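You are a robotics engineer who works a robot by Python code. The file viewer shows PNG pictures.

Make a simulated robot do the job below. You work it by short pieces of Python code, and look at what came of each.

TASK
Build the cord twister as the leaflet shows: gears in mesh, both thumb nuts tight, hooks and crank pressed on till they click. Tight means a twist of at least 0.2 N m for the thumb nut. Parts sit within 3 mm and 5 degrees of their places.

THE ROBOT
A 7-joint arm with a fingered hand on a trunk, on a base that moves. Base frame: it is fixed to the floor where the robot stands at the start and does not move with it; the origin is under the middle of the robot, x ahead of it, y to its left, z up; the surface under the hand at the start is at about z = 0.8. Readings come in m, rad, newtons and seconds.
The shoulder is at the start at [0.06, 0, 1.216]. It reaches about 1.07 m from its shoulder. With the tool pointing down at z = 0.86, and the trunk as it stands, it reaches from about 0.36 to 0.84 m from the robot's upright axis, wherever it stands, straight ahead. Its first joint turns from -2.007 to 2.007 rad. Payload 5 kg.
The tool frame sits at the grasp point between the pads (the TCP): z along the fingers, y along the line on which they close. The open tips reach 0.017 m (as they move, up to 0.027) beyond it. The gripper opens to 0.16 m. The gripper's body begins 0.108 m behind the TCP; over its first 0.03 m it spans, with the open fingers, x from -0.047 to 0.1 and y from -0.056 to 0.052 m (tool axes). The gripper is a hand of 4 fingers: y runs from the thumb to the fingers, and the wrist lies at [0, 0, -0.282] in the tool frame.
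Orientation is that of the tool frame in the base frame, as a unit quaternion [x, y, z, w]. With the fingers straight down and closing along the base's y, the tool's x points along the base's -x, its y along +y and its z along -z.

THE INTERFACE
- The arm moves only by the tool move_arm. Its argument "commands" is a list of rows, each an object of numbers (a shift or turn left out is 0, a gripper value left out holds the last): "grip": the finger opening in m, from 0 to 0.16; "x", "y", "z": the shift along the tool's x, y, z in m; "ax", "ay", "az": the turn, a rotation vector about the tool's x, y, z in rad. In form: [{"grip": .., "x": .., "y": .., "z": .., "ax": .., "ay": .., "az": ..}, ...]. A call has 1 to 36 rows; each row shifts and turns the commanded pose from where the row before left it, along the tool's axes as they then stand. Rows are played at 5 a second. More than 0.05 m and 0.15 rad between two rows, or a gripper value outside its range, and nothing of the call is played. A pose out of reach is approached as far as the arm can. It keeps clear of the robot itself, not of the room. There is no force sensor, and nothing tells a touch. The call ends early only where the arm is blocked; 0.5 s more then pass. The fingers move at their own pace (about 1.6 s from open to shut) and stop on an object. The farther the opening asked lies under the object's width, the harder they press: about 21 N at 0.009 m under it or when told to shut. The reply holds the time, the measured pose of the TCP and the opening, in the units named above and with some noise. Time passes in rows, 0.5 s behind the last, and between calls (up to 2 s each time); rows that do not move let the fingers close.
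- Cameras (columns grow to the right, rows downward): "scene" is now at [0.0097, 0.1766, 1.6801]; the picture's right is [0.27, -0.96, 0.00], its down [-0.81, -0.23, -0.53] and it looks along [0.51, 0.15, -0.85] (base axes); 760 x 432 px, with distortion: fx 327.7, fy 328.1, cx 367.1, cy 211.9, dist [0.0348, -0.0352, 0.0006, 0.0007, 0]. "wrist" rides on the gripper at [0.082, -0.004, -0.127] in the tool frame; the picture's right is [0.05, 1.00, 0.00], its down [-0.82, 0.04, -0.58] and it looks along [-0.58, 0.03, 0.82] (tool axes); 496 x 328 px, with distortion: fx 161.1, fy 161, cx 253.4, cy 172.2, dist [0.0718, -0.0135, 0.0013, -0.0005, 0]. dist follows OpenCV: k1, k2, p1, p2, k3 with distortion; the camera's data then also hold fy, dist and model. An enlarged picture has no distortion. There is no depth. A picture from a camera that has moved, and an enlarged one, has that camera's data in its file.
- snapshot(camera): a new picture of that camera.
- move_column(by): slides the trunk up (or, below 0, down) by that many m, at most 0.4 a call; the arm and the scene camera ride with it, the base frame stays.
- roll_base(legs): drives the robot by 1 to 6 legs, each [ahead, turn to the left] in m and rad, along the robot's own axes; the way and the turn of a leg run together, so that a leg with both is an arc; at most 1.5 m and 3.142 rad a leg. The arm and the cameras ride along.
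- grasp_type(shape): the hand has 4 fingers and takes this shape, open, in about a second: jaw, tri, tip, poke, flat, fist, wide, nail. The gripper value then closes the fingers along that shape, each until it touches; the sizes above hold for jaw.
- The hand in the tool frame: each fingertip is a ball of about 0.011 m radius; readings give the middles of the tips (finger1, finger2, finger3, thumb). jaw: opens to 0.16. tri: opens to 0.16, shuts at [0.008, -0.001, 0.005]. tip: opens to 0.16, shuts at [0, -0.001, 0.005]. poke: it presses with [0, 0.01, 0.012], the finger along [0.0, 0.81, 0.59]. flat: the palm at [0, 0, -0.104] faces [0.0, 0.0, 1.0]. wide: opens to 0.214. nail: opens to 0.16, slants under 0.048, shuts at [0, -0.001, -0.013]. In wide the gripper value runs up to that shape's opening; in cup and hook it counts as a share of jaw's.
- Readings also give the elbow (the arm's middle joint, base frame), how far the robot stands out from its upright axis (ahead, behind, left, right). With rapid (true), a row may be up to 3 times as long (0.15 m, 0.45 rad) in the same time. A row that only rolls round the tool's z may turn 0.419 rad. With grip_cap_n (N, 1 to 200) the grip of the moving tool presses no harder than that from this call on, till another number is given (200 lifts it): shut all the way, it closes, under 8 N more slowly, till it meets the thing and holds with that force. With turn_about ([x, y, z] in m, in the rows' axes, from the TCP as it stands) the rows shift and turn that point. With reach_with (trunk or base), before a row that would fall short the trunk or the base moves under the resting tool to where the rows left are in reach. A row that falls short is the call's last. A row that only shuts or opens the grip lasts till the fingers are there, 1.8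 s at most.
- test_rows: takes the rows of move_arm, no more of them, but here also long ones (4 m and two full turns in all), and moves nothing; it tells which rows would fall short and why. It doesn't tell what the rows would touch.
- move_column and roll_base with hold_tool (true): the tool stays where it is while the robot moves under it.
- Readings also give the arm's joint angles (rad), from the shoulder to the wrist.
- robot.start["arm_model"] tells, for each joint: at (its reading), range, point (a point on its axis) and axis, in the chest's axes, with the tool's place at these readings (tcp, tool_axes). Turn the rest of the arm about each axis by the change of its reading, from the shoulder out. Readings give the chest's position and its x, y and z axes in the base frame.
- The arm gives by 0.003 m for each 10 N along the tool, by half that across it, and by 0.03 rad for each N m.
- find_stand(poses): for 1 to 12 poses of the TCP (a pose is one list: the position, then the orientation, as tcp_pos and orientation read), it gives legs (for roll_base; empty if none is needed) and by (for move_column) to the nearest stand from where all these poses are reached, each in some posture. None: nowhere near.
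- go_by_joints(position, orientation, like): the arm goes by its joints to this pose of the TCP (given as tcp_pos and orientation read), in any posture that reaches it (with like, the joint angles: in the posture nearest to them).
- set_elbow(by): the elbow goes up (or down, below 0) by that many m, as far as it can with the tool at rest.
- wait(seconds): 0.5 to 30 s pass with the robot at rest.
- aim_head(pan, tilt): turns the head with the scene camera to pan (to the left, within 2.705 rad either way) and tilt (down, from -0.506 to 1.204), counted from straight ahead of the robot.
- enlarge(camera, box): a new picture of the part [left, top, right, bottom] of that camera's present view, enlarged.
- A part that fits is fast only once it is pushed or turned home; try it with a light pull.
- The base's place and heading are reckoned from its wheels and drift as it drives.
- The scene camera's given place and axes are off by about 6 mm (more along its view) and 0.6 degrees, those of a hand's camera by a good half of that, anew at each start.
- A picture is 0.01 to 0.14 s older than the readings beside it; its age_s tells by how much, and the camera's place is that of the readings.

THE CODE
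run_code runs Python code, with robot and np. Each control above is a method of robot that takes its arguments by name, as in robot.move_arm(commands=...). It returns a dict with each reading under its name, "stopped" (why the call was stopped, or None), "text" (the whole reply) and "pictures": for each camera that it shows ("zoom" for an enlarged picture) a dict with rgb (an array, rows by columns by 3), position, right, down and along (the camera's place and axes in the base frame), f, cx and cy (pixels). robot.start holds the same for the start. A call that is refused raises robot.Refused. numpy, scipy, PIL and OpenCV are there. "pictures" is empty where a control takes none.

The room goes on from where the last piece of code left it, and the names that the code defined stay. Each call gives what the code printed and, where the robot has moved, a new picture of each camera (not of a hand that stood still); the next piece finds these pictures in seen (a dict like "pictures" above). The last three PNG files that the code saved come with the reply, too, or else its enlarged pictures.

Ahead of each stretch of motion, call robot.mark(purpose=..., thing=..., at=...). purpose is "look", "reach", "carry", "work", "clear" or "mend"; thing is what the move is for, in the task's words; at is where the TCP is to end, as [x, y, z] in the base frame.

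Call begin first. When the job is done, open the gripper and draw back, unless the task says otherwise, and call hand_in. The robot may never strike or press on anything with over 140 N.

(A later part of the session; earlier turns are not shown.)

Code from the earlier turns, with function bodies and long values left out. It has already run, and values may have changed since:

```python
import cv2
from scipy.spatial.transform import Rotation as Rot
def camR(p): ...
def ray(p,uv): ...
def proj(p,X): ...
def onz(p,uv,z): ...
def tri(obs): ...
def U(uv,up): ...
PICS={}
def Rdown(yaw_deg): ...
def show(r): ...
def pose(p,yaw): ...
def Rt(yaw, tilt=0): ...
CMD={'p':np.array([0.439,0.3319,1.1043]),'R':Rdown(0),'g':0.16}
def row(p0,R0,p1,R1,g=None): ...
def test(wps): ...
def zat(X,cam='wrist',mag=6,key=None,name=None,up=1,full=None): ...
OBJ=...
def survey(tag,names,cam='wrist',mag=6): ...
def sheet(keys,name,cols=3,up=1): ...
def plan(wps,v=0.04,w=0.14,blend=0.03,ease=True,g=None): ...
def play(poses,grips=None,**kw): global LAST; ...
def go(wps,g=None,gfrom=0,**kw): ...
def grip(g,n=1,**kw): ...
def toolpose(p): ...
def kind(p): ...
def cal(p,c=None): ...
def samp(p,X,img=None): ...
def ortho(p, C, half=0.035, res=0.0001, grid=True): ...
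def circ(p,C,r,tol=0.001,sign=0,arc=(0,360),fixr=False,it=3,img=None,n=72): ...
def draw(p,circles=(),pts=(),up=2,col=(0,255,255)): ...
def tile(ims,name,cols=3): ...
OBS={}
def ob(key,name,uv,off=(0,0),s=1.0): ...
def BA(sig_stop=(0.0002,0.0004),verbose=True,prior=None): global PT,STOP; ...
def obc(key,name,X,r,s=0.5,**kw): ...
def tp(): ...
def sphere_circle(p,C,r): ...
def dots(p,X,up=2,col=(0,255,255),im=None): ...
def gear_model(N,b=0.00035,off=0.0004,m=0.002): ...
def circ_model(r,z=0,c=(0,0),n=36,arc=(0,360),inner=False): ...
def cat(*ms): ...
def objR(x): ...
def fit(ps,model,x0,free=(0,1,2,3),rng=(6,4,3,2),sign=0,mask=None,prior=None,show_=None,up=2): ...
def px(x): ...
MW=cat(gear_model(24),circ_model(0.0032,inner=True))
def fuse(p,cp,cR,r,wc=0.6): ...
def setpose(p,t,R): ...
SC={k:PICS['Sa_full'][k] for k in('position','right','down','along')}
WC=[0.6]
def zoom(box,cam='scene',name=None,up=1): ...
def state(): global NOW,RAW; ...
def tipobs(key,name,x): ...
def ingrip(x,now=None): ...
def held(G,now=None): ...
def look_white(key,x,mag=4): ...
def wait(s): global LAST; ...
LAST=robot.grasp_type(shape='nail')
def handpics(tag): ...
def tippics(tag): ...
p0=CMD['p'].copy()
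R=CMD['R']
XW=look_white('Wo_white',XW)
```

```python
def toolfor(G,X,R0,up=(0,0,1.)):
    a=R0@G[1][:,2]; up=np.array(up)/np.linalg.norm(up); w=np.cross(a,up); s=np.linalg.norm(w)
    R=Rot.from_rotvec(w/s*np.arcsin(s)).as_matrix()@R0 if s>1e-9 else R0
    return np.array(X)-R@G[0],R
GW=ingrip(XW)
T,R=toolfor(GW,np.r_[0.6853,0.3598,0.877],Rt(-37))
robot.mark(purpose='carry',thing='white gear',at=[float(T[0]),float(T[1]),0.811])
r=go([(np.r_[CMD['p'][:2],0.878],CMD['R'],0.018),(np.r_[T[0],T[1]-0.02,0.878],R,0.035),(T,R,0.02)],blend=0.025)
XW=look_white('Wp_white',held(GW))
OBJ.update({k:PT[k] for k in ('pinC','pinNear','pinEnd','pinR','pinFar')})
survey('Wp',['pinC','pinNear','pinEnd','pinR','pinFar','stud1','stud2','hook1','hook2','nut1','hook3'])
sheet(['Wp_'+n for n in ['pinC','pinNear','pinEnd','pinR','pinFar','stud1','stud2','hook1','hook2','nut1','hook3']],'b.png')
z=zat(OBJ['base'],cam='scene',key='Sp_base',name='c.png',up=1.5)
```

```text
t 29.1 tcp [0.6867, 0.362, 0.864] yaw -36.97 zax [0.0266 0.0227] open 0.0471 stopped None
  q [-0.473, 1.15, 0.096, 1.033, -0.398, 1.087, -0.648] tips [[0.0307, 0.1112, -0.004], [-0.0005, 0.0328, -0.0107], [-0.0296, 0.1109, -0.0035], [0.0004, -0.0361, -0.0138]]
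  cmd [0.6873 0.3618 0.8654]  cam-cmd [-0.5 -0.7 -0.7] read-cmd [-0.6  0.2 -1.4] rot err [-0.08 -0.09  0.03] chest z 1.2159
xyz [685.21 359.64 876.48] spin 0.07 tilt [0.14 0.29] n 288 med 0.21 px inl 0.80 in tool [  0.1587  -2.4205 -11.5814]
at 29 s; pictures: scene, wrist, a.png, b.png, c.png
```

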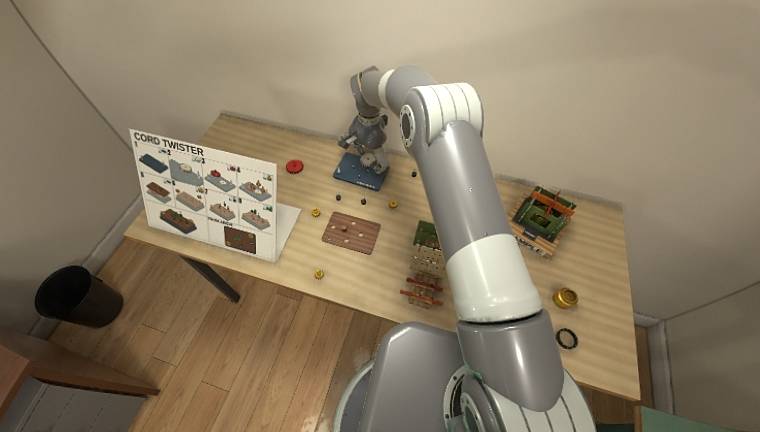

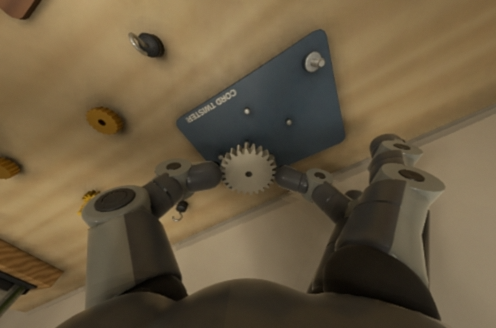

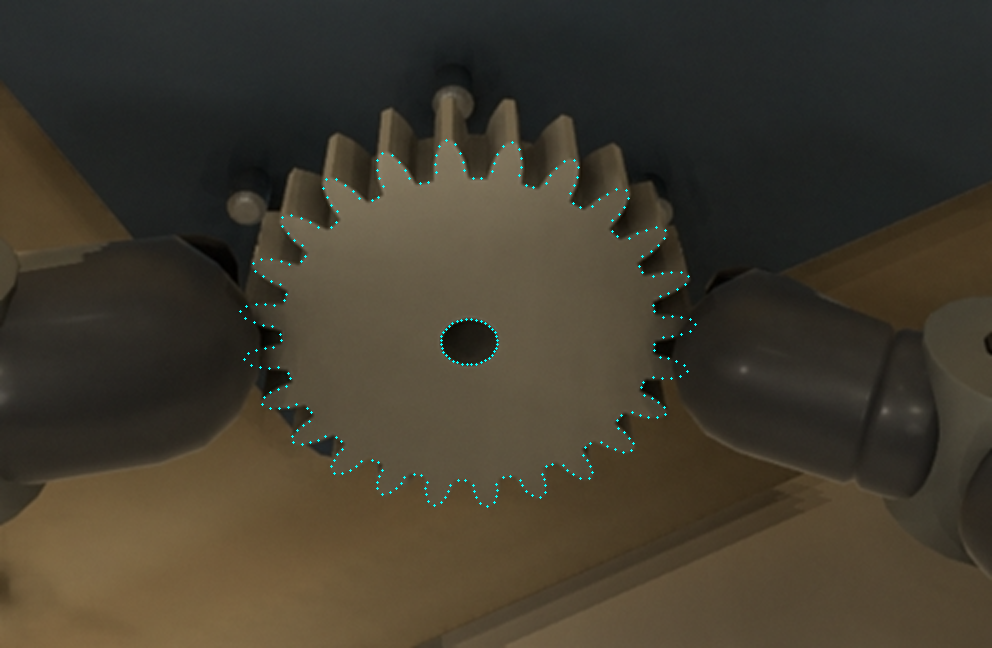

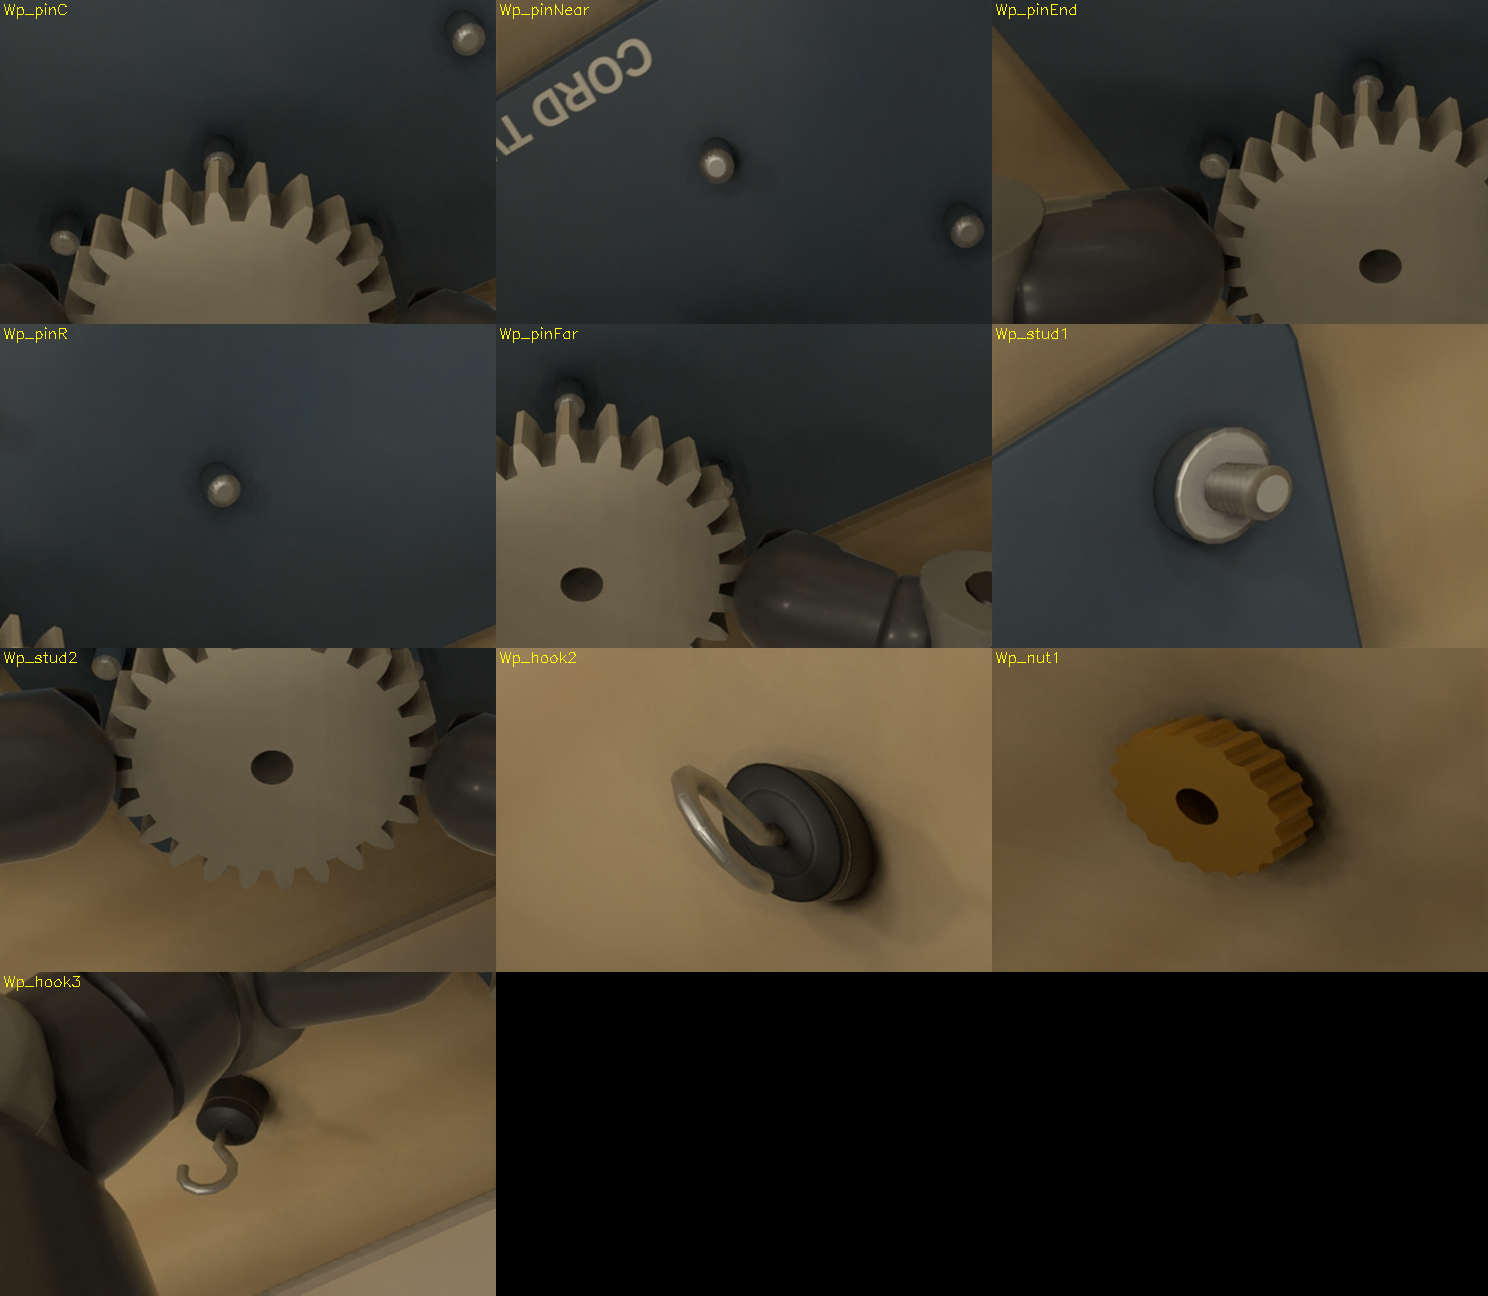

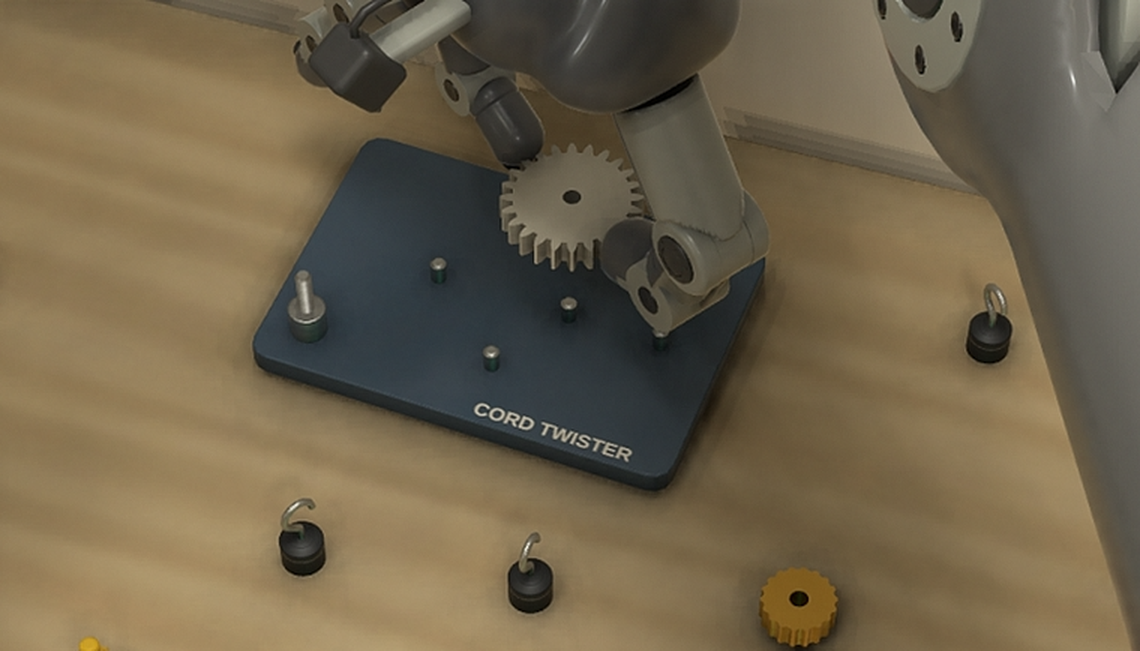

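```python
ims=[]
for k,n in [('Wp_pinNear','pinNear'),('Wp_pinR','pinR'),('Wp_pinC','pinC'),('Wp_pinEnd','pinEnd'),('Wp_stud1','stud1'),('Wb_base','pinNear'),('Wb_base','pinR'),('Sp_base','pinC'),('Sp_base','pinR'),('Sp_base','stud1')]:
    im=ortho(cal(PICS[k]),PT[n],0.006,0.00004); cv2.putText(im,k+' '+n,(3,14),0,0.5,(255,255,0),1); ims.append(im)
tile(ims,'a.png',5)
```

```text
at 29 s; pictures: a.png
```

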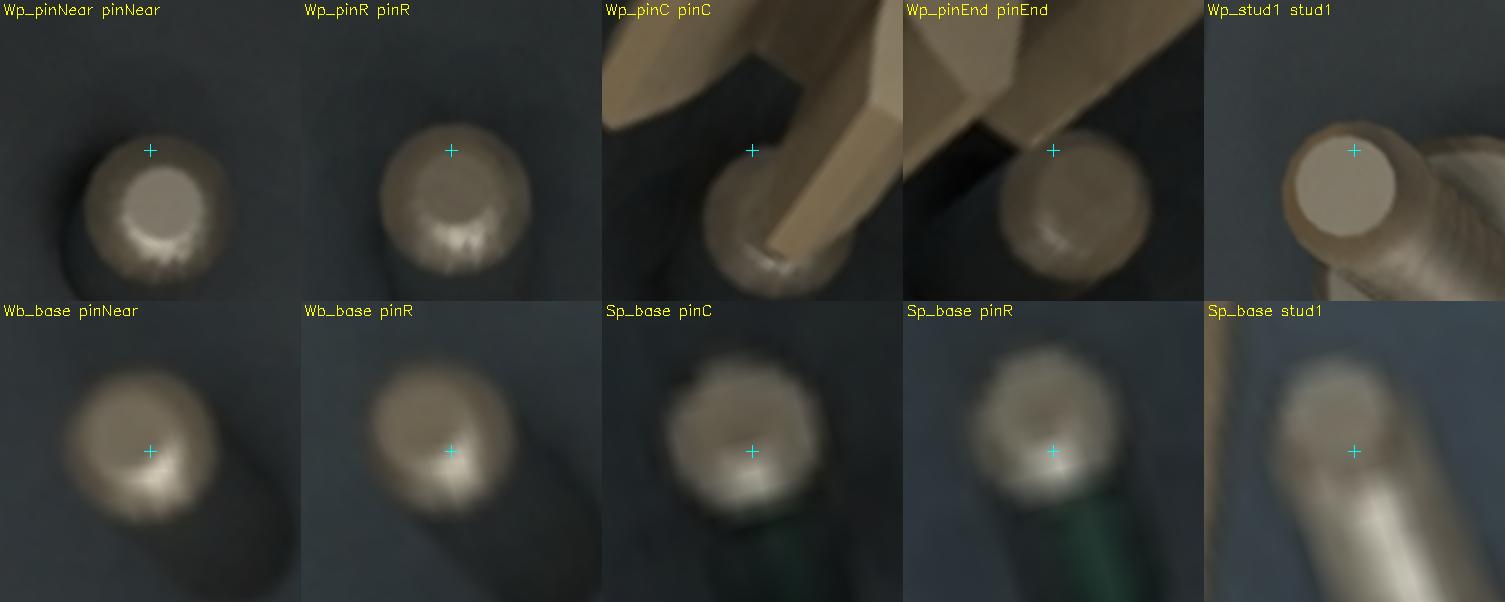

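```python
PINS=['pinC','pinNear','pinEnd','pinR','pinFar']
ob('Wp_pinNear','pinNear',(716.5,165),(496,0)); ob('Wp_pinR','pinR',(223.5,490),(0,324)); ob('Wp_pinC','pinC',(219,165)); ob('Wp_pinEnd','pinEnd',(1214.5,165),(992,0))
ob('Wp_stud1','stud1',(1272.5,493.5),(992,324),0.7); ob('Wp_stud1','col1',(1223,486),(992,324)); ob('Wp_nut1','nut1',(1197,806),(992,648))
for k,n in list(OBS):
    if n in PINS:
        kw=dict(arc=(40,260)) if (k,n)==('Wp_pinC','pinC') else {}
        obc(k,n,PT[n]-[0,0,0.001],0.003,sign=-1,tol=0.001,fixr=True,s=0.4,**kw)
obc('Wp_nut1','nut1',PT['nut1'],0.0033,sign=1); obc('Wp_stud1','stud1',PT['stud1'],0.002,sign=-1,tol=0.0005)
for k,n in list(OBS):
    if n in('col1','col2'): obc(k,n,PT[n],0.007,sign=-1,tol=0.0012,s=0.8)
def level(X):
    zs=np.array([X[n][2] for n in PINS]); hs=np.array([X[n][2] for n in X if n.startswith('h_')])
    return np.r_[(zs-zs.mean())/0.0001,(hs-hs.mean())/0.0001,(X['nut1'][2]-X['nut2'][2])/0.0001,(X['col1'][2]-X['col2'][2])/0.0001,(X['stud1'][2]-X['stud2'][2])/0.0003,
       (X['col1'][:2]-X['stud1'][:2])/0.0002,(X['col2'][:2]-X['stud2'][:2])/0.0002,(X['p1'][2]-X['p2'][2])/0.0003,(X['p3'][2]-X['p2'][2])/0.0003,(X['white'][2]-0.8113)/0.0005]
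BA(sig_stop=(0.0005,0.001),prior=level)
for a in PINS[1:]+['col1','col2']:
    d=(PT[a]-PT['pinC'])*1000; print(a,d,np.hypot(*d[:2]),np.degrees(np.arctan2(d[1],d[0])))
```

```text
Wa_base pinNear [0.6567 0.3822 0.8188] r 3.00 e 0.122 moved px [1.5 1.5]
Wa_base pinEnd [0.6823 0.3232 0.8187] r 3.00 e 0.166 moved px [-0.7  1.2]
Wa_base pinC [0.6871 0.3599 0.8176] r 3.00 e 0.106 moved px [-0.1  0.5]
Wa_base pinR [0.6918 0.4129 0.8188] r 3.00 e 0.155 moved px [1.4 1.4]
Wa_base pinFar [0.721  0.3748 0.8173] r 3.00 e 0.153 moved px [-0.1  0.6]
Wb_base pinNear [0.6558 0.382  0.8188] r 3.00 e 0.091 moved px [0.4 0.3]
Wb_base pinEnd [0.6815 0.324  0.8187] r 3.00 e 0.084 moved px [-0.4  0.5]
Wb_base pinR [0.6912 0.4129 0.8188] r 3.00 e 0.150 moved px [0.2 1. ]
Sb_base pinR [0.6919 0.4126 0.8188] r 3.00 e 0.115 moved px [-0.3 -1.6]
Sb_base pinFar [0.7207 0.3752 0.8173] r 3.00 e 0.132 moved px [-0.2 -1.7]
Sb_base pinC [0.6873 0.3604 0.8176] r 3.00 e 0.166 moved px [ 0.1 -1.3]
Sb_base pinNear [0.6566 0.3819 0.8188] r 3.00 e 0.160 moved px [-0.6 -0.7]
Sb_base pinEnd [0.6823 0.3239 0.8187] r 3.00 e 0.138 moved px [-0.1 -1. ]
Wp_pinNear pinNear [0.653  0.3807 0.8188] r 3.00 e 0.033 moved px [0.1 1.2]
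Wp_pinR pinR [0.6885 0.4118 0.8188] r 3.00 e 0.016 moved px [0.  0.7]
Wp_pinC pinC [0.6832 0.3587 0.8176] r 3.00 e 0.033 moved px [-0.4 -0.1]
Wp_pinEnd pinEnd [0.6788 0.3223 0.8187] r 3.00 e 0.035 moved px [-0.3  0.9]
Wp_nut1 nut1 [0.5799 0.2497 0.8159] r 3.31 e 0.015 moved px [-0.2  0.4]
Wp_stud1 stud1 [0.6517 0.4515 0.8435] r 1.99 e 0.001 moved px [-0.4 -0.1]
Wa_base col1 [0.6531 0.4509 0.8257] r 6.84 e 0.063 moved px [-0.4 -1.3]
Wa_base col2 [0.7228 0.3212 0.8244] r 6.90 e 0.062 moved px [-0.1  0.7]
Wb_base col2 [0.7226 0.3215 0.8244] r 6.96 e 0.055 moved px [0.  1.5]
Wb_stud1 col1 [0.6534 0.4509 0.8257] r 6.86 e 0.077 moved px [-1.4  0.6]
Sb_base col1 [0.6534 0.4513 0.8257] r 6.79 e 0.084 moved px [-0.3 -1.6]
Wp_stud1 col1 [0.6514 0.4508 0.8257] r 6.65 e 0.112 moved px [-1.9  2.2]
cost 27.20986306607589 n 87
w [ 3.6539 -1.3611 -4.0639  4.822   1.0047 -2.9434] +- [1.11   1.0511 0.9024 2.0878 1.5829 1.6729]
s [ 2.0293  3.0465 -1.7012 -4.439   0.3789  7.9978] +- [2.0963 2.4242 1.5352 2.2329 1.9558 1.5268]
Wa [-0.0805 -0.1726  0.1633  0.3208 -0.8006  0.3554]
Wb [-0.0596 -0.0641 -0.2049  0.2951  0.4352 -0.1106]
Wc [-0.0523  0.1392  0.3458 -0.2422 -0.0839  0.1958]
Wd [ 0.0832 -0.2828 -0.2648  0.1338  0.0747 -0.168 ]
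Wp [ 0.289   0.3004 -0.1257 -0.3326  0.3735 -0.387 ]
cknob [ 0.5583 -0.0283  0.8327] +- [1.1 1.2 1. ] []
col1 [0.6517 0.4529 0.8249] +- [1.3 1.3 1. ] [('Wb', (-1.1, -0.2)), ('Wp', (1.0, -0.2))]
col2 [0.7208 0.3232 0.8249] +- [1.3 1.3 1. ] []
h_end [0.4541 0.4081 0.8067] +- [1.3 1.2 1.2] []
h_far [0.4834 0.3524 0.8067] +- [1.2 1.2 1.2] []
h_near [0.4205 0.3549 0.8067] +- [1.2 1.2 1.2] []
h_red [0.4506 0.3195 0.8067] +- [1.2 1.2 1.2] []
h_s1 [0.4122 0.4075 0.8067] +- [1.2 1.2 1.2] []
h_s2 [0.489  0.2824 0.8067] +- [1.2 1.2 1.2] []
hub [ 0.5332 -0.0367  0.8124] +- [1.1 1.2 1.2] [('Wb', (0.4, -1.1))]
knob [0.4541 0.3728 0.823 ] +- [1.4 1.2 2.5] []
nut1 [0.5805 0.25   0.8157] +- [1.1 1.1 0.7] []
nut2 [0.5474 0.0984 0.8157] +- [1.  1.1 0.7] []
p1 [0.4862 0.4755 0.8337] +- [1.3 1.3 0.8] []
p2 [0.6361 0.1245 0.8337] +- [1.1 1.1 0.7] []
p3 [0.2975 0.3968 0.8337] +- [1.2 1.2 0.8] []
pinC [0.6823 0.3612 0.8215] +- [1.2 1.3 0.8] []
pinEnd [0.6786 0.3249 0.8215] +- [1.2 1.2 0.8] []
pinFar [0.7155 0.3759 0.8215] +- [1.2 1.3 0.8] []
pinNear [0.6528 0.3826 0.8215] +- [1.2 1.3 0.8] [('Wa', (-3.3, -0.9))]
pinR [0.6878 0.4134 0.8215] +- [1.2 1.3 0.8] [('Wa', (-2.2, 0.1))]
red [0.6429 0.6105 0.8333] +- [1.6 1.8 1.5] []
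stud1 [0.6518 0.4532 0.8436] +- [1.2 1.3 1. ] [('Wa', (1.0, 0.7)), ('Wb', (-0.1, 1.9))]
stud2 [0.7207 0.3232 0.8436] +- [1.3 1.3 1. ] [('Wa', (-0.3, 1.5))]
white [ 0.6754 -0.0034  0.8113] +- [1.1 1.1 0.5] []
wt0 [ 0.6985 -0.002   0.8113] +- [1.1 1.1 0.6] []
wt1 [0.674  0.0196 0.8112] +- [1.1 1.1 0.6] []
wt2 [ 0.6524 -0.0048  0.8113] +- [1.1 1.1 0.6] []
wt3 [ 0.6768 -0.0264  0.8113] +- [1.1 1.1 0.6] []
pinNear [-29.4986  21.3963   0.0206] 36.44131320303335 144.04546325608624
pinEnd [ -3.7783 -36.2806   0.0061] 36.47679857273776 -95.94535042415683
pinR [ 5.4784 52.2373 -0.0202] 52.52373800845409 84.01299817584729
pinFar [33.1649 14.7464  0.002 ] 36.29554839811918 23.971799646912547
col1 [-30.6444  91.6818   3.4554] 96.66762330404674 108.48209184683623
col2 [ 38.4179 -38.0316   3.4595] 54.05868576894122 -44.71049530257607
at 29 s; pictures: none, as the robot has not moved
```

```python
SC0=dict(SC)
_state=state
def state():
    _state(); SC['position']=np.array(SC0['position'])+[0,0,LAST['chest position'][2]-1.2153]
state()
B0=np.array([0.6823,0.3612]); BA_=np.radians(84.0)
def pol(r,deg): return np.array([r*np.cos(np.radians(deg)),r*np.sin(np.radians(deg))])
BL=dict(pinC=pol(0,0),pinNear=pol(.0364,144),pinEnd=pol(.0364,264),pinFar=pol(.0364,24),pinR=pol(.0524,84),stud1=np.array([-.0306,.0918]),stud2=np.array([.0384,-.0380]))
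ZPIN=0.8215; ZSTUD=0.8436
BP={k:np.r_[B0+v,ZPIN if k[0]=='p' else ZSTUD] for k,v in BL.items()}
def localize(tag,names,extra=None,new=True,free=(0,1,2),show_=None):
    """shift of the base as this stop's wrist pictures see it"""
    ps=[];ms={}
    full=robot.snapshot(camera='wrist')['pictures']['wrist']
    for n in names:
        k='W%s_%s'%(tag,n)
        if n in BP: X=BP[n]; m=circ_model(0.003 if n[0]=='p' else 0.002,z=X[2]-ZPIN,c=X[:2]-B0,n=24)
        else: X,r=extra[n]; m=circ_model(r,z=X[2]-ZPIN,c=X[:2]-B0,n=24)
        if new: zat(X,key=k,full=full)
        if k not in PICS: continue
        p=cal(PICS[k]); ps.append(p); ms[id(p)]=m
    x,i=fit(ps,lambda p,x:ms[id(p)],np.r_[B0,ZPIN,0],free=free,rng=(9,6,4,3,2),prior=lambda x:[(x[2]-ZPIN)/0.001],show_=show_,up=1)
    d=x[:3]-np.r_[B0,ZPIN]; print('base seen shifted by mm',d*1000,i); return d
ims=[]
d=localize('p',['pinNear','pinR','pinEnd','stud1'],new=False,show_=ims)
XW=look_white('Wp_white',XW); GW=ingrip(XW)
X=np.r_[B0,0.8348]+d; print('gear to go by mm',(X-XW[:3])*1000)
def aim(G,X,R0=None,up=(0,0,1.)):
    """commanded pose that takes the held thing to X, from the present offset between command and fused pose"""
    T,R=toolfor(G,X,NOW[1] if R0 is None else R0,up)
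    E=CMD['R']@NOW[1].T if R0 is None else np.eye(3)
    return T+(CMD['p']-NOW[0]),E@R
T,R=aim(GW,X)
r=go([(T+[0,0,0.006],R,0.015),(T,R,0.004)],blend=0.002)
ims=[]; d=localize('q',['pinNear','pinR','stud1'],show_=ims); tile(ims,'b.png')
XW=look_white('Wq_white',held(GW)); print('gear off the pin by mm',(XW[:3]-d-np.r_[B0,ZPIN])*1000)
z=zat(OBJ['base'],cam='scene',key='Sq_base',name='c.png',up=1.5)
```

```text
cmd [0.6873 0.3618 0.8654]  cam-cmd [-0.5 -0.7 -0.7] read-cmd [-0.6  0.2 -1.4] rot err [-0.08 -0.09  0.03] chest z 1.2159
base seen shifted by mm [-0.3969 -0.0369  0.0781] n 94 med 0.45 px inl 0.85
xyz [685.21 361.17 877.01] spin 0.29 tilt [0.15 0.34] n 288 med 0.21 px inl 0.80 in tool [  1.0694  -1.1742 -12.0788]
gear to go by mm [ -3.3117  -0.0047 -42.1294]
t 30.4 tcp [0.6823, 0.3629, 0.823] yaw -36.97 zax [0.0266 0.0227] open 0.0471 stopped None
  q [-0.476, 1.216, 0.098, 1.018, -0.386, 1.026, -0.621] tips [[0.0307, 0.1112, -0.004], [-0.0005, 0.0328, -0.0107], [-0.0296, 0.1109, -0.0035], [0.0004, -0.0361, -0.0138]]
  cmd [0.6841 0.3618 0.8233]  cam-cmd [-0.6  0.7 -1.4] read-cmd [-1.8  1.1 -0.3] rot err [0.1  0.2  0.02] chest z 1.2159
base seen shifted by mm [-0.2362 -0.7895  0.1693] n 72 med 0.47 px inl 0.78
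xyz [681.62 361.65 835.07] spin 0.29 tilt [0.04 0.08] n 291 med 0.21 px inl 0.79 in tool [  1.1475  -1.1834 -12.193 ]
gear off the pin by mm [-0.4474  1.2432 13.4014]
at 30 s; pictures: scene, wrist, b.png, a.png, c.png
```

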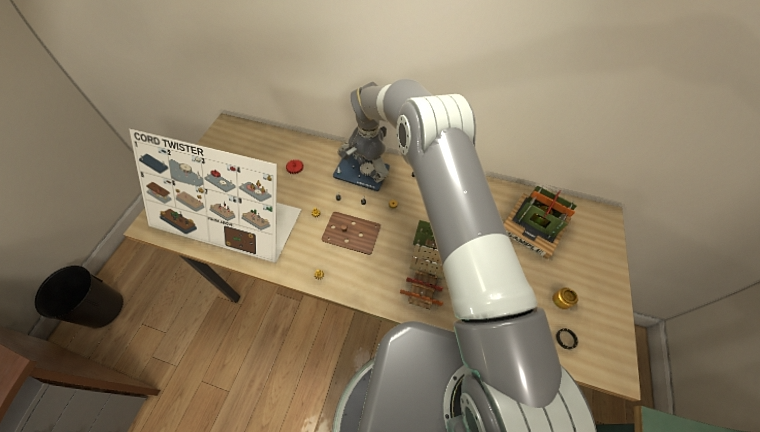

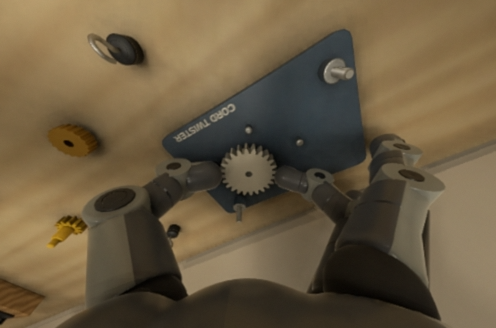

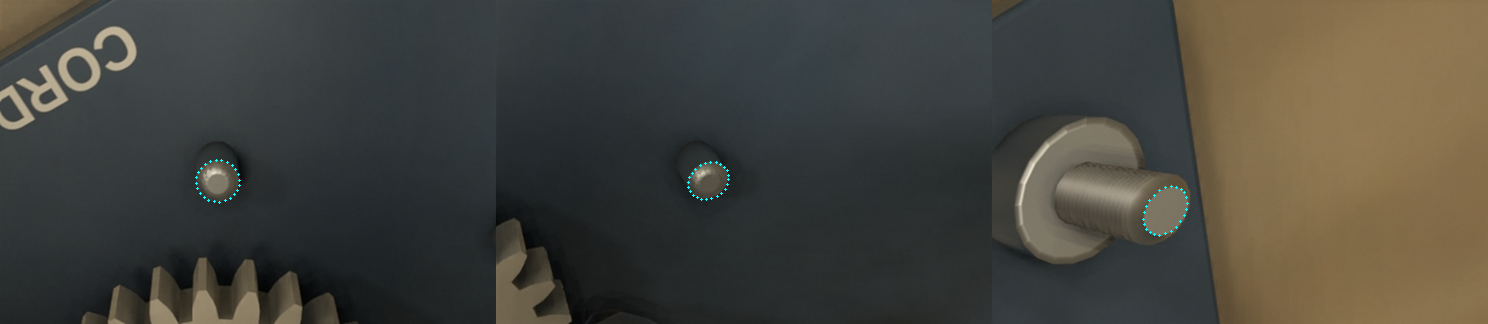

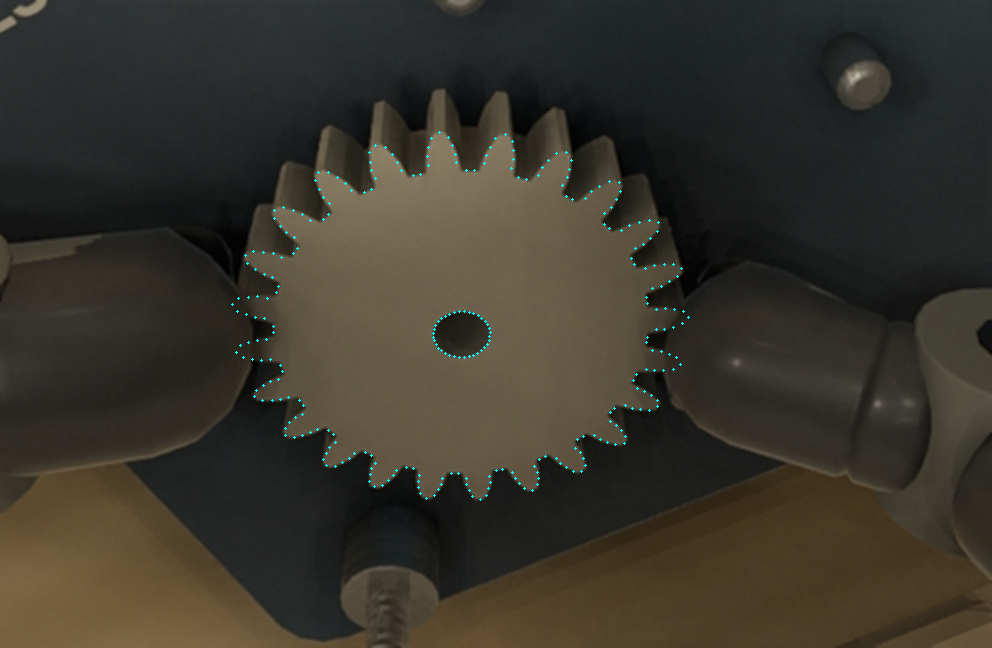

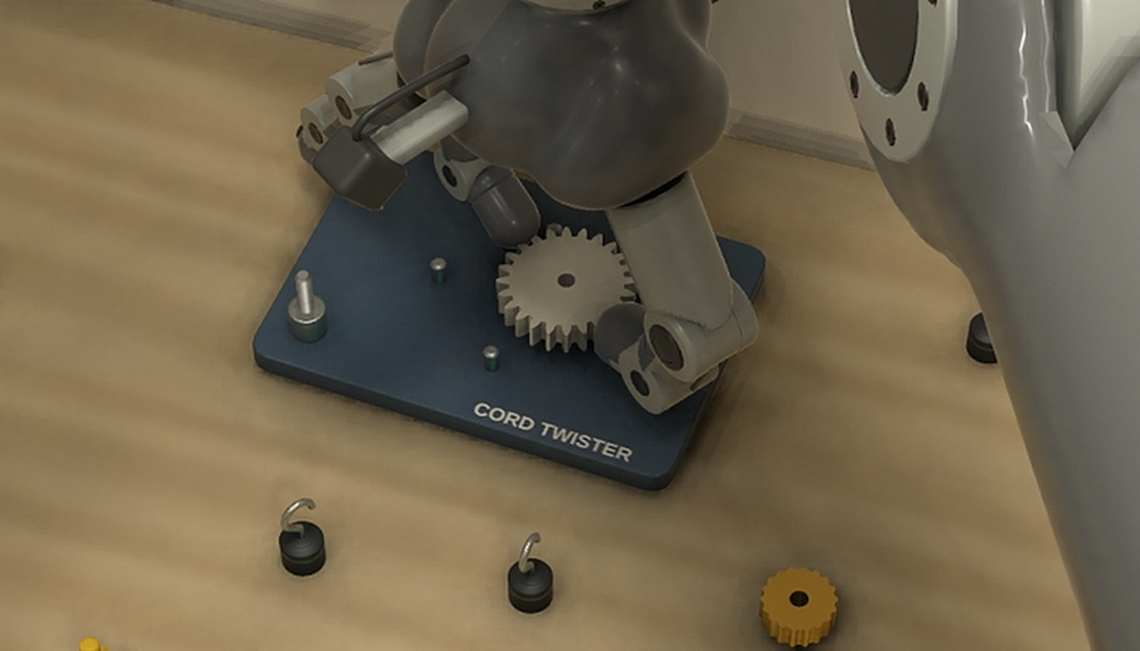

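```python
def sloc(key,names=('pinNear','pinR'),):
    p=cal(PICS[key]); m=cat(*[circ_model(0.003,c=BL[n],n=24) for n in names])
    x,i=fit(p,m,np.r_[B0,ZPIN,0],free=(0,1),rng=(4,3,2)); return x[:3]-np.r_[B0,ZPIN]
ds=sloc('Sq_base'); print(ds*1000)
x,i=fit(cal(PICS['Sq_base']),MW,XW-np.r_[d-ds,0,0,0],free=(0,1,3)); print('scene: gear off pin',(x[:3]-ds-np.r_[B0,ZPIN])*1000,i)
# base top height from the lettering: two wrist views and the head view
from scipy.optimize import minimize_scalar
def ncc(z):
    C=np.array([0.637,0.378,z]); a=ortho(cal(PICS['Wp_pinNear']),C+[-0.0004,0,0],0.008,0.0001,False).mean(2); out=[]
    for k in ('Sb_base','Wb_base'):
        b=ortho(cal(PICS[k]),C,0.011,0.0001,False).mean(2); m=cv2.matchTemplate(b.astype('f4'),a.astype('f4'),cv2.TM_CCOEFF_NORMED); j=np.unravel_index(m.argmax(),m.shape); out.append((round(float(m.max()),2),(np.array(j)-30)*0.1))
    return out
for z in (0.811,0.812,0.813,0.814,0.815): print(z,ncc(z))
tile([ortho(cal(PICS[k]),np.r_[0.688,0.385,0.8135],0.09,0.0002) for k in ('Sb_base','Wa_base')],'a.png',2)
```

```text
[0.5035 0.2268 0.    ]
scene: gear off pin [-0.3439  0.7909 13.4014] n 281 med 0.22 px inl 0.92
0.811 [(0.97, array([-2. , -1.3])), (0.97, array([-1.2, -1.7]))]
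0.812 [(0.97, array([-1.4, -0.9])), (0.98, array([-0.9, -1.1]))]
0.813 [(0.97, array([-0.8, -0.5])), (0.98, array([-0.6, -0.5]))]
0.814 [(0.97, array([-0.1,  0. ])), (0.98, array([-0.3,  0.1]))]
0.815 [(0.97, array([0.5, 0.4])), (0.98, array([0. , 0.7]))]
at 30 s; pictures: a.png
```

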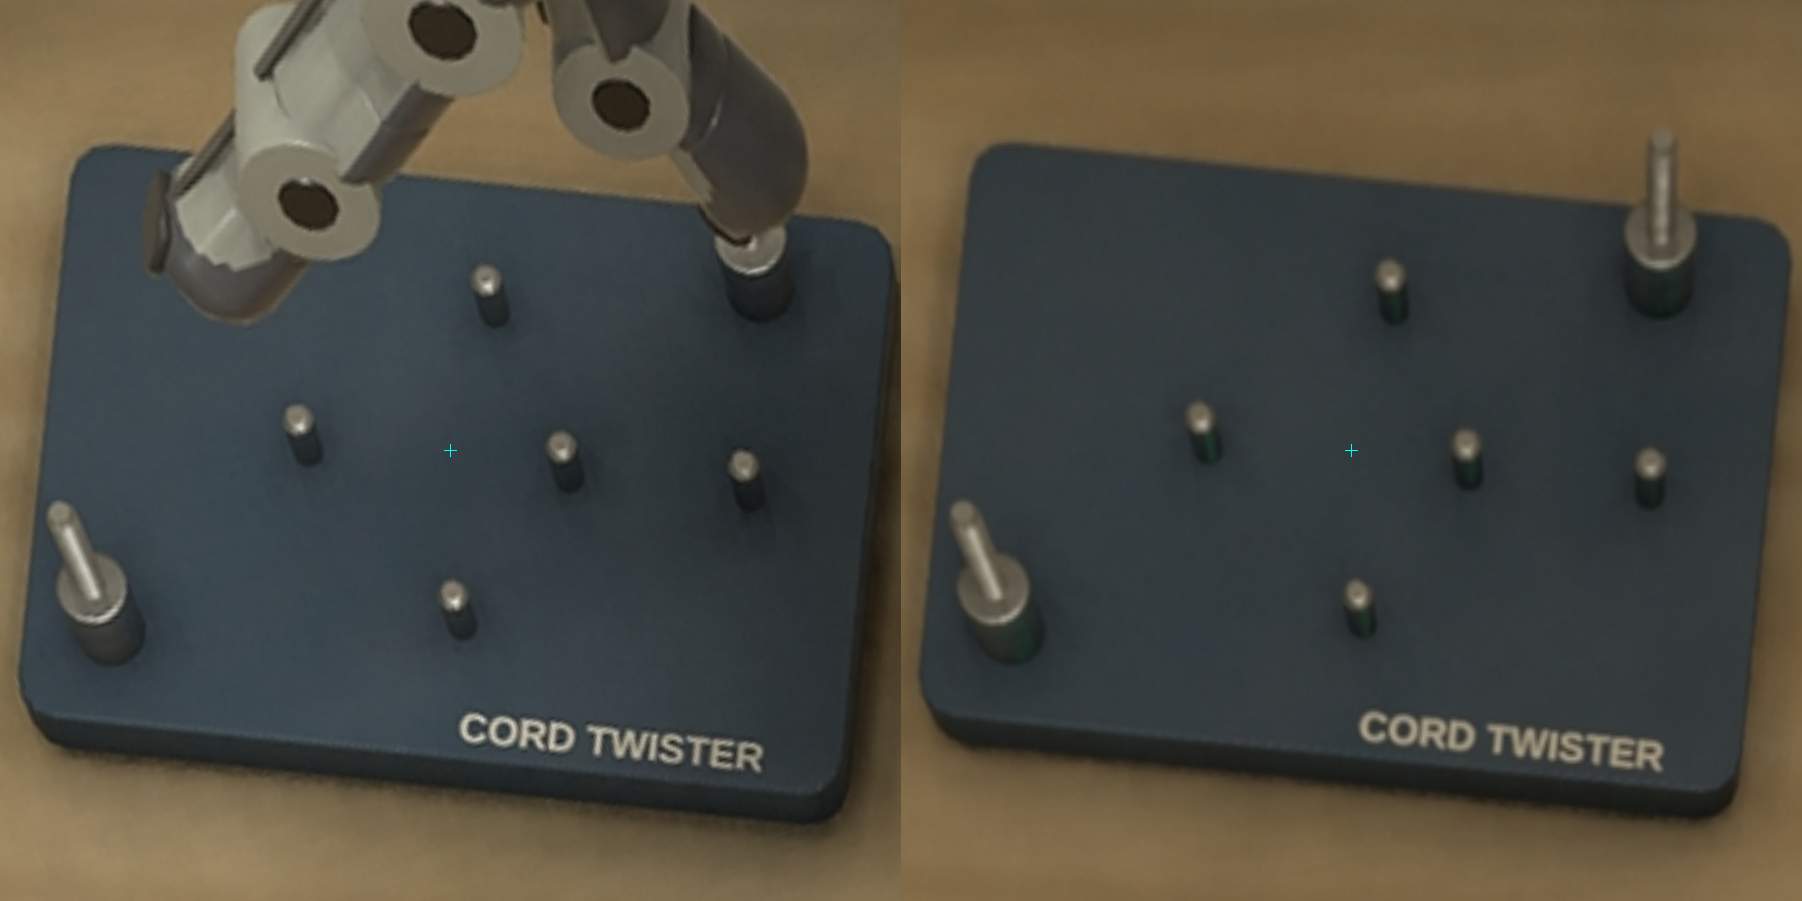

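```python
robot.mark(purpose='carry',thing='white gear',at=(CMD['p']+[0.0004,-0.0011,-0.0085]).tolist())
p0=CMD['p']+[0.0004,-0.0011,0]; R=CMD['R']
r=play([(p0-[0,0,dz],R) for dz in (0.0005,0.002,0.0035,0.005,0.007,0.0085)])
d=localize('r',['pinNear','pinR','stud1'])
XW=look_white('Wr_white',held(GW)); print('gear off the pin by mm',(XW[:3]-d-np.r_[B0,ZPIN])*1000)
z=zat(OBJ['base'],cam='scene',key='Sr_base',name='c.png',up=1.5)
```

```text
t 31.9 tcp [0.6834, 0.359, 0.8141] yaw -36.97 zax [0.0291 0.024 ] open 0.0471 stopped None
  q [-0.473, 1.23, 0.098, 1.012, -0.384, 1.014, -0.62] tips [[0.0307, 0.1112, -0.004], [0.0003, 0.0337, -0.0103], [-0.0296, 0.1109, -0.0035], [0.0004, -0.0361, -0.0138]]
  cmd [0.6845 0.3607 0.8148]  cam-cmd [-0.3  0.9 -0.8] read-cmd [-1.1 -1.7 -0.7] rot err [0.15 0.24 0.07] chest z 1.2159
base seen shifted by mm [-0.0892 -0.6671 -0.0501] n 72 med 0.52 px inl 0.62
xyz [682.18 360.26 826.67] spin 0.28 tilt [2.56 3.7 ] n 289 med 0.22 px inl 0.80 in tool [  1.3076  -1.0056 -12.2451]
gear off the pin by mm [-0.0326 -0.2735  5.2177]
at 32 s; pictures: scene, wrist, a.png, c.png
```

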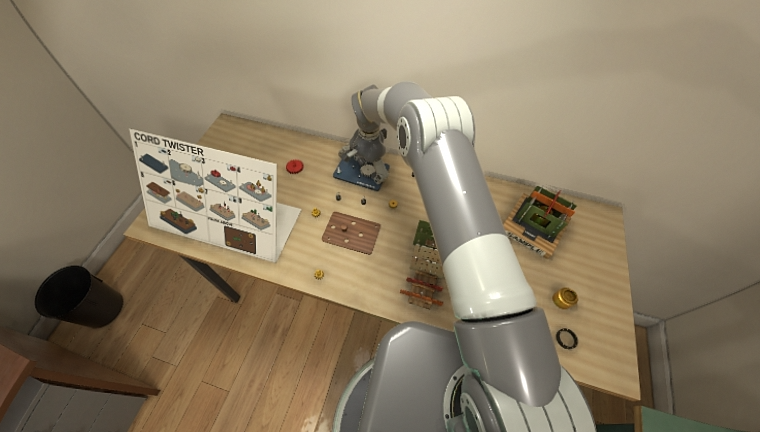

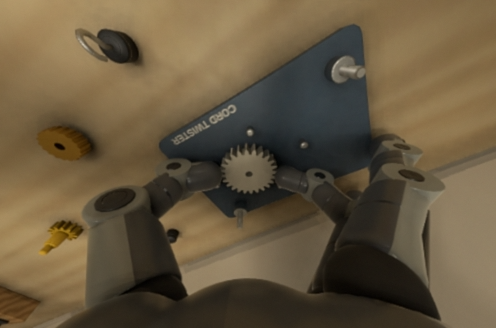

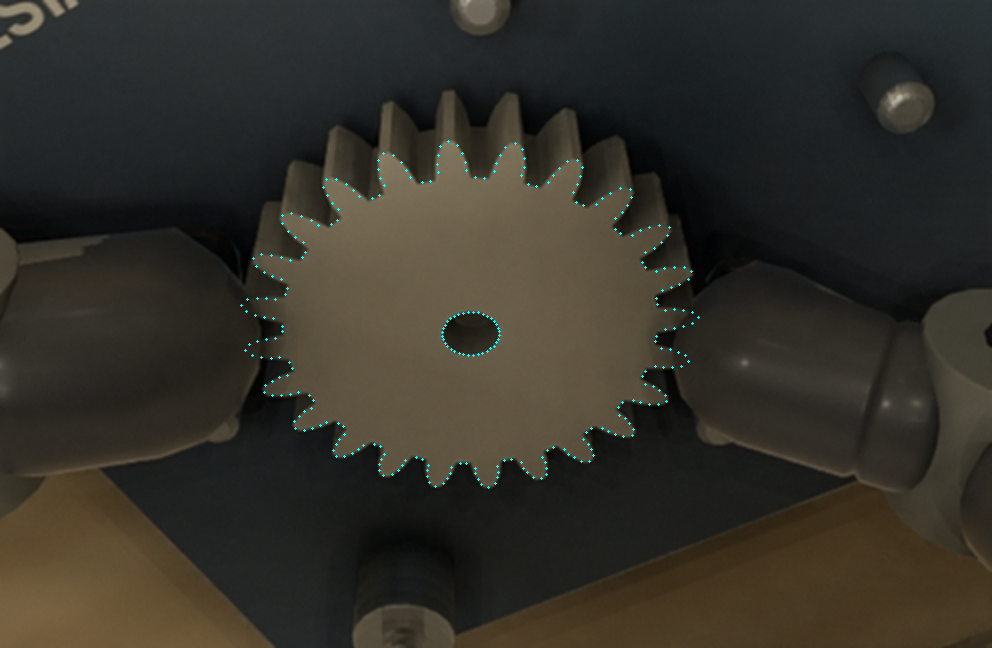

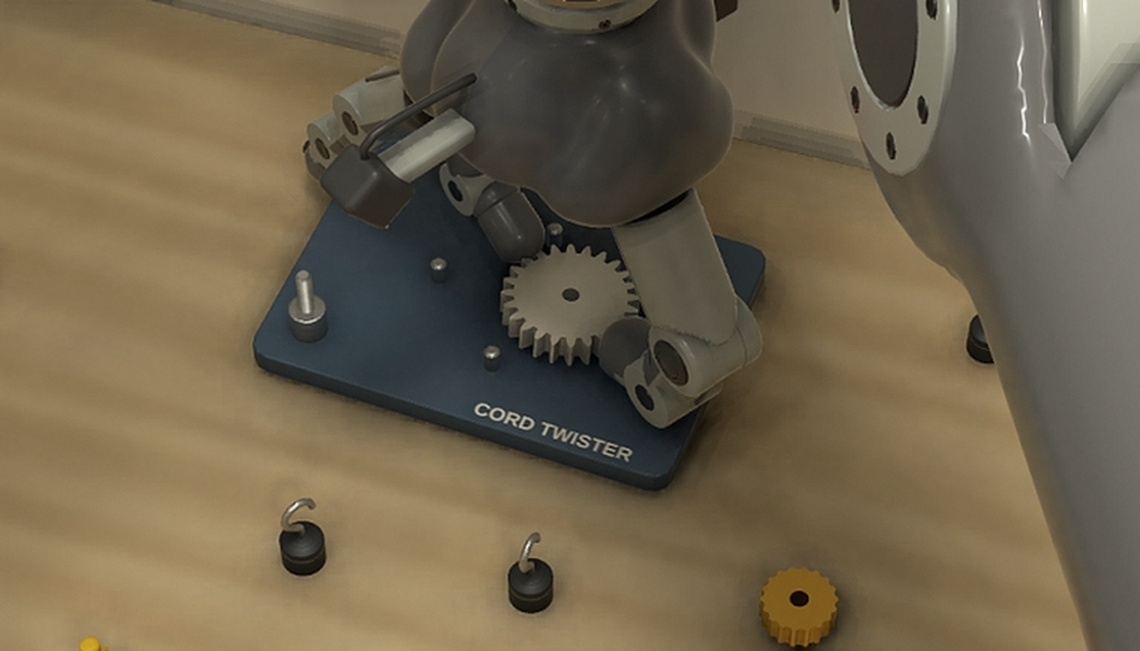

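```python
print('base by head camera',sloc('Sr_base')*1000)
p0=CMD['p'].copy(); R=CMD['R']
robot.mark(purpose='clear',thing='white gear',at=[0.675,0.39,0.885])
r=play([(p0+[0,0,dz],R) for dz in (0.0005,0.002,0.004,0.006,0.012,0.025,0.04)]+[(p0+[-0.002,0.004,0.055],Rt(-33)),(p0+[-0.006,0.012,0.066],Rt(-27)),(p0+[-0.009,0.02,0.07],Rt(-22))],[0.056]*10,grip_cap_n=8)
d=localize('s',['pinNear','pinR','pinEnd','pinFar','stud1'])
XW=look_white('Ws_white',np.r_[np.r_[B0,0.8237]+d,np.radians(0.3),0,0],mag=5); print('gear off the pin by mm',(XW[:3]-d-np.r_[B0,ZPIN])*1000)
z=zat(OBJ['base'],cam='scene',key='Ss_base',name='c.png',up=1.5); print('base by head camera',sloc('Ss_base')*1000)
```

```text
base by head camera [0.5061 0.1715 0.    ]
t 35.1 tcp [0.6749, 0.3805, 0.883] yaw -21.90 zax [ 0.002  -0.0004] open 0.0557 stopped None
  q [-0.49, 1.143, 0.136, 0.993, -0.473, 1.185, -0.888] tips [[0.0305, 0.124, -0.0143], [0.0002, 0.0399, -0.0056], [-0.0301, 0.1219, -0.0129], [0.0007, -0.0398, -0.0081]]
  cmd [0.6755 0.3807 0.8848]  cam-cmd [-0.7  0.6 -0.5] read-cmd [-0.6 -0.2 -1.8] rot err [-0.09 -0.28  0.1 ] chest z 1.2159
base seen shifted by mm [ 0.5225 -0.3507  0.0217] n 120 med 0.20 px inl 0.81
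xyz [682.29 361.21 825.04] spin -1.90 tilt [0.03 0.26] n 300 med 0.22 px inl 0.82 in tool [-13.7745 -15.5175  59.2954]
gear off the pin by mm [-0.5357  0.3628  3.515 ]
base by head camera [0.5393 0.0891 0.    ]
at 35 s; pictures: scene, wrist, a.png, c.png
```

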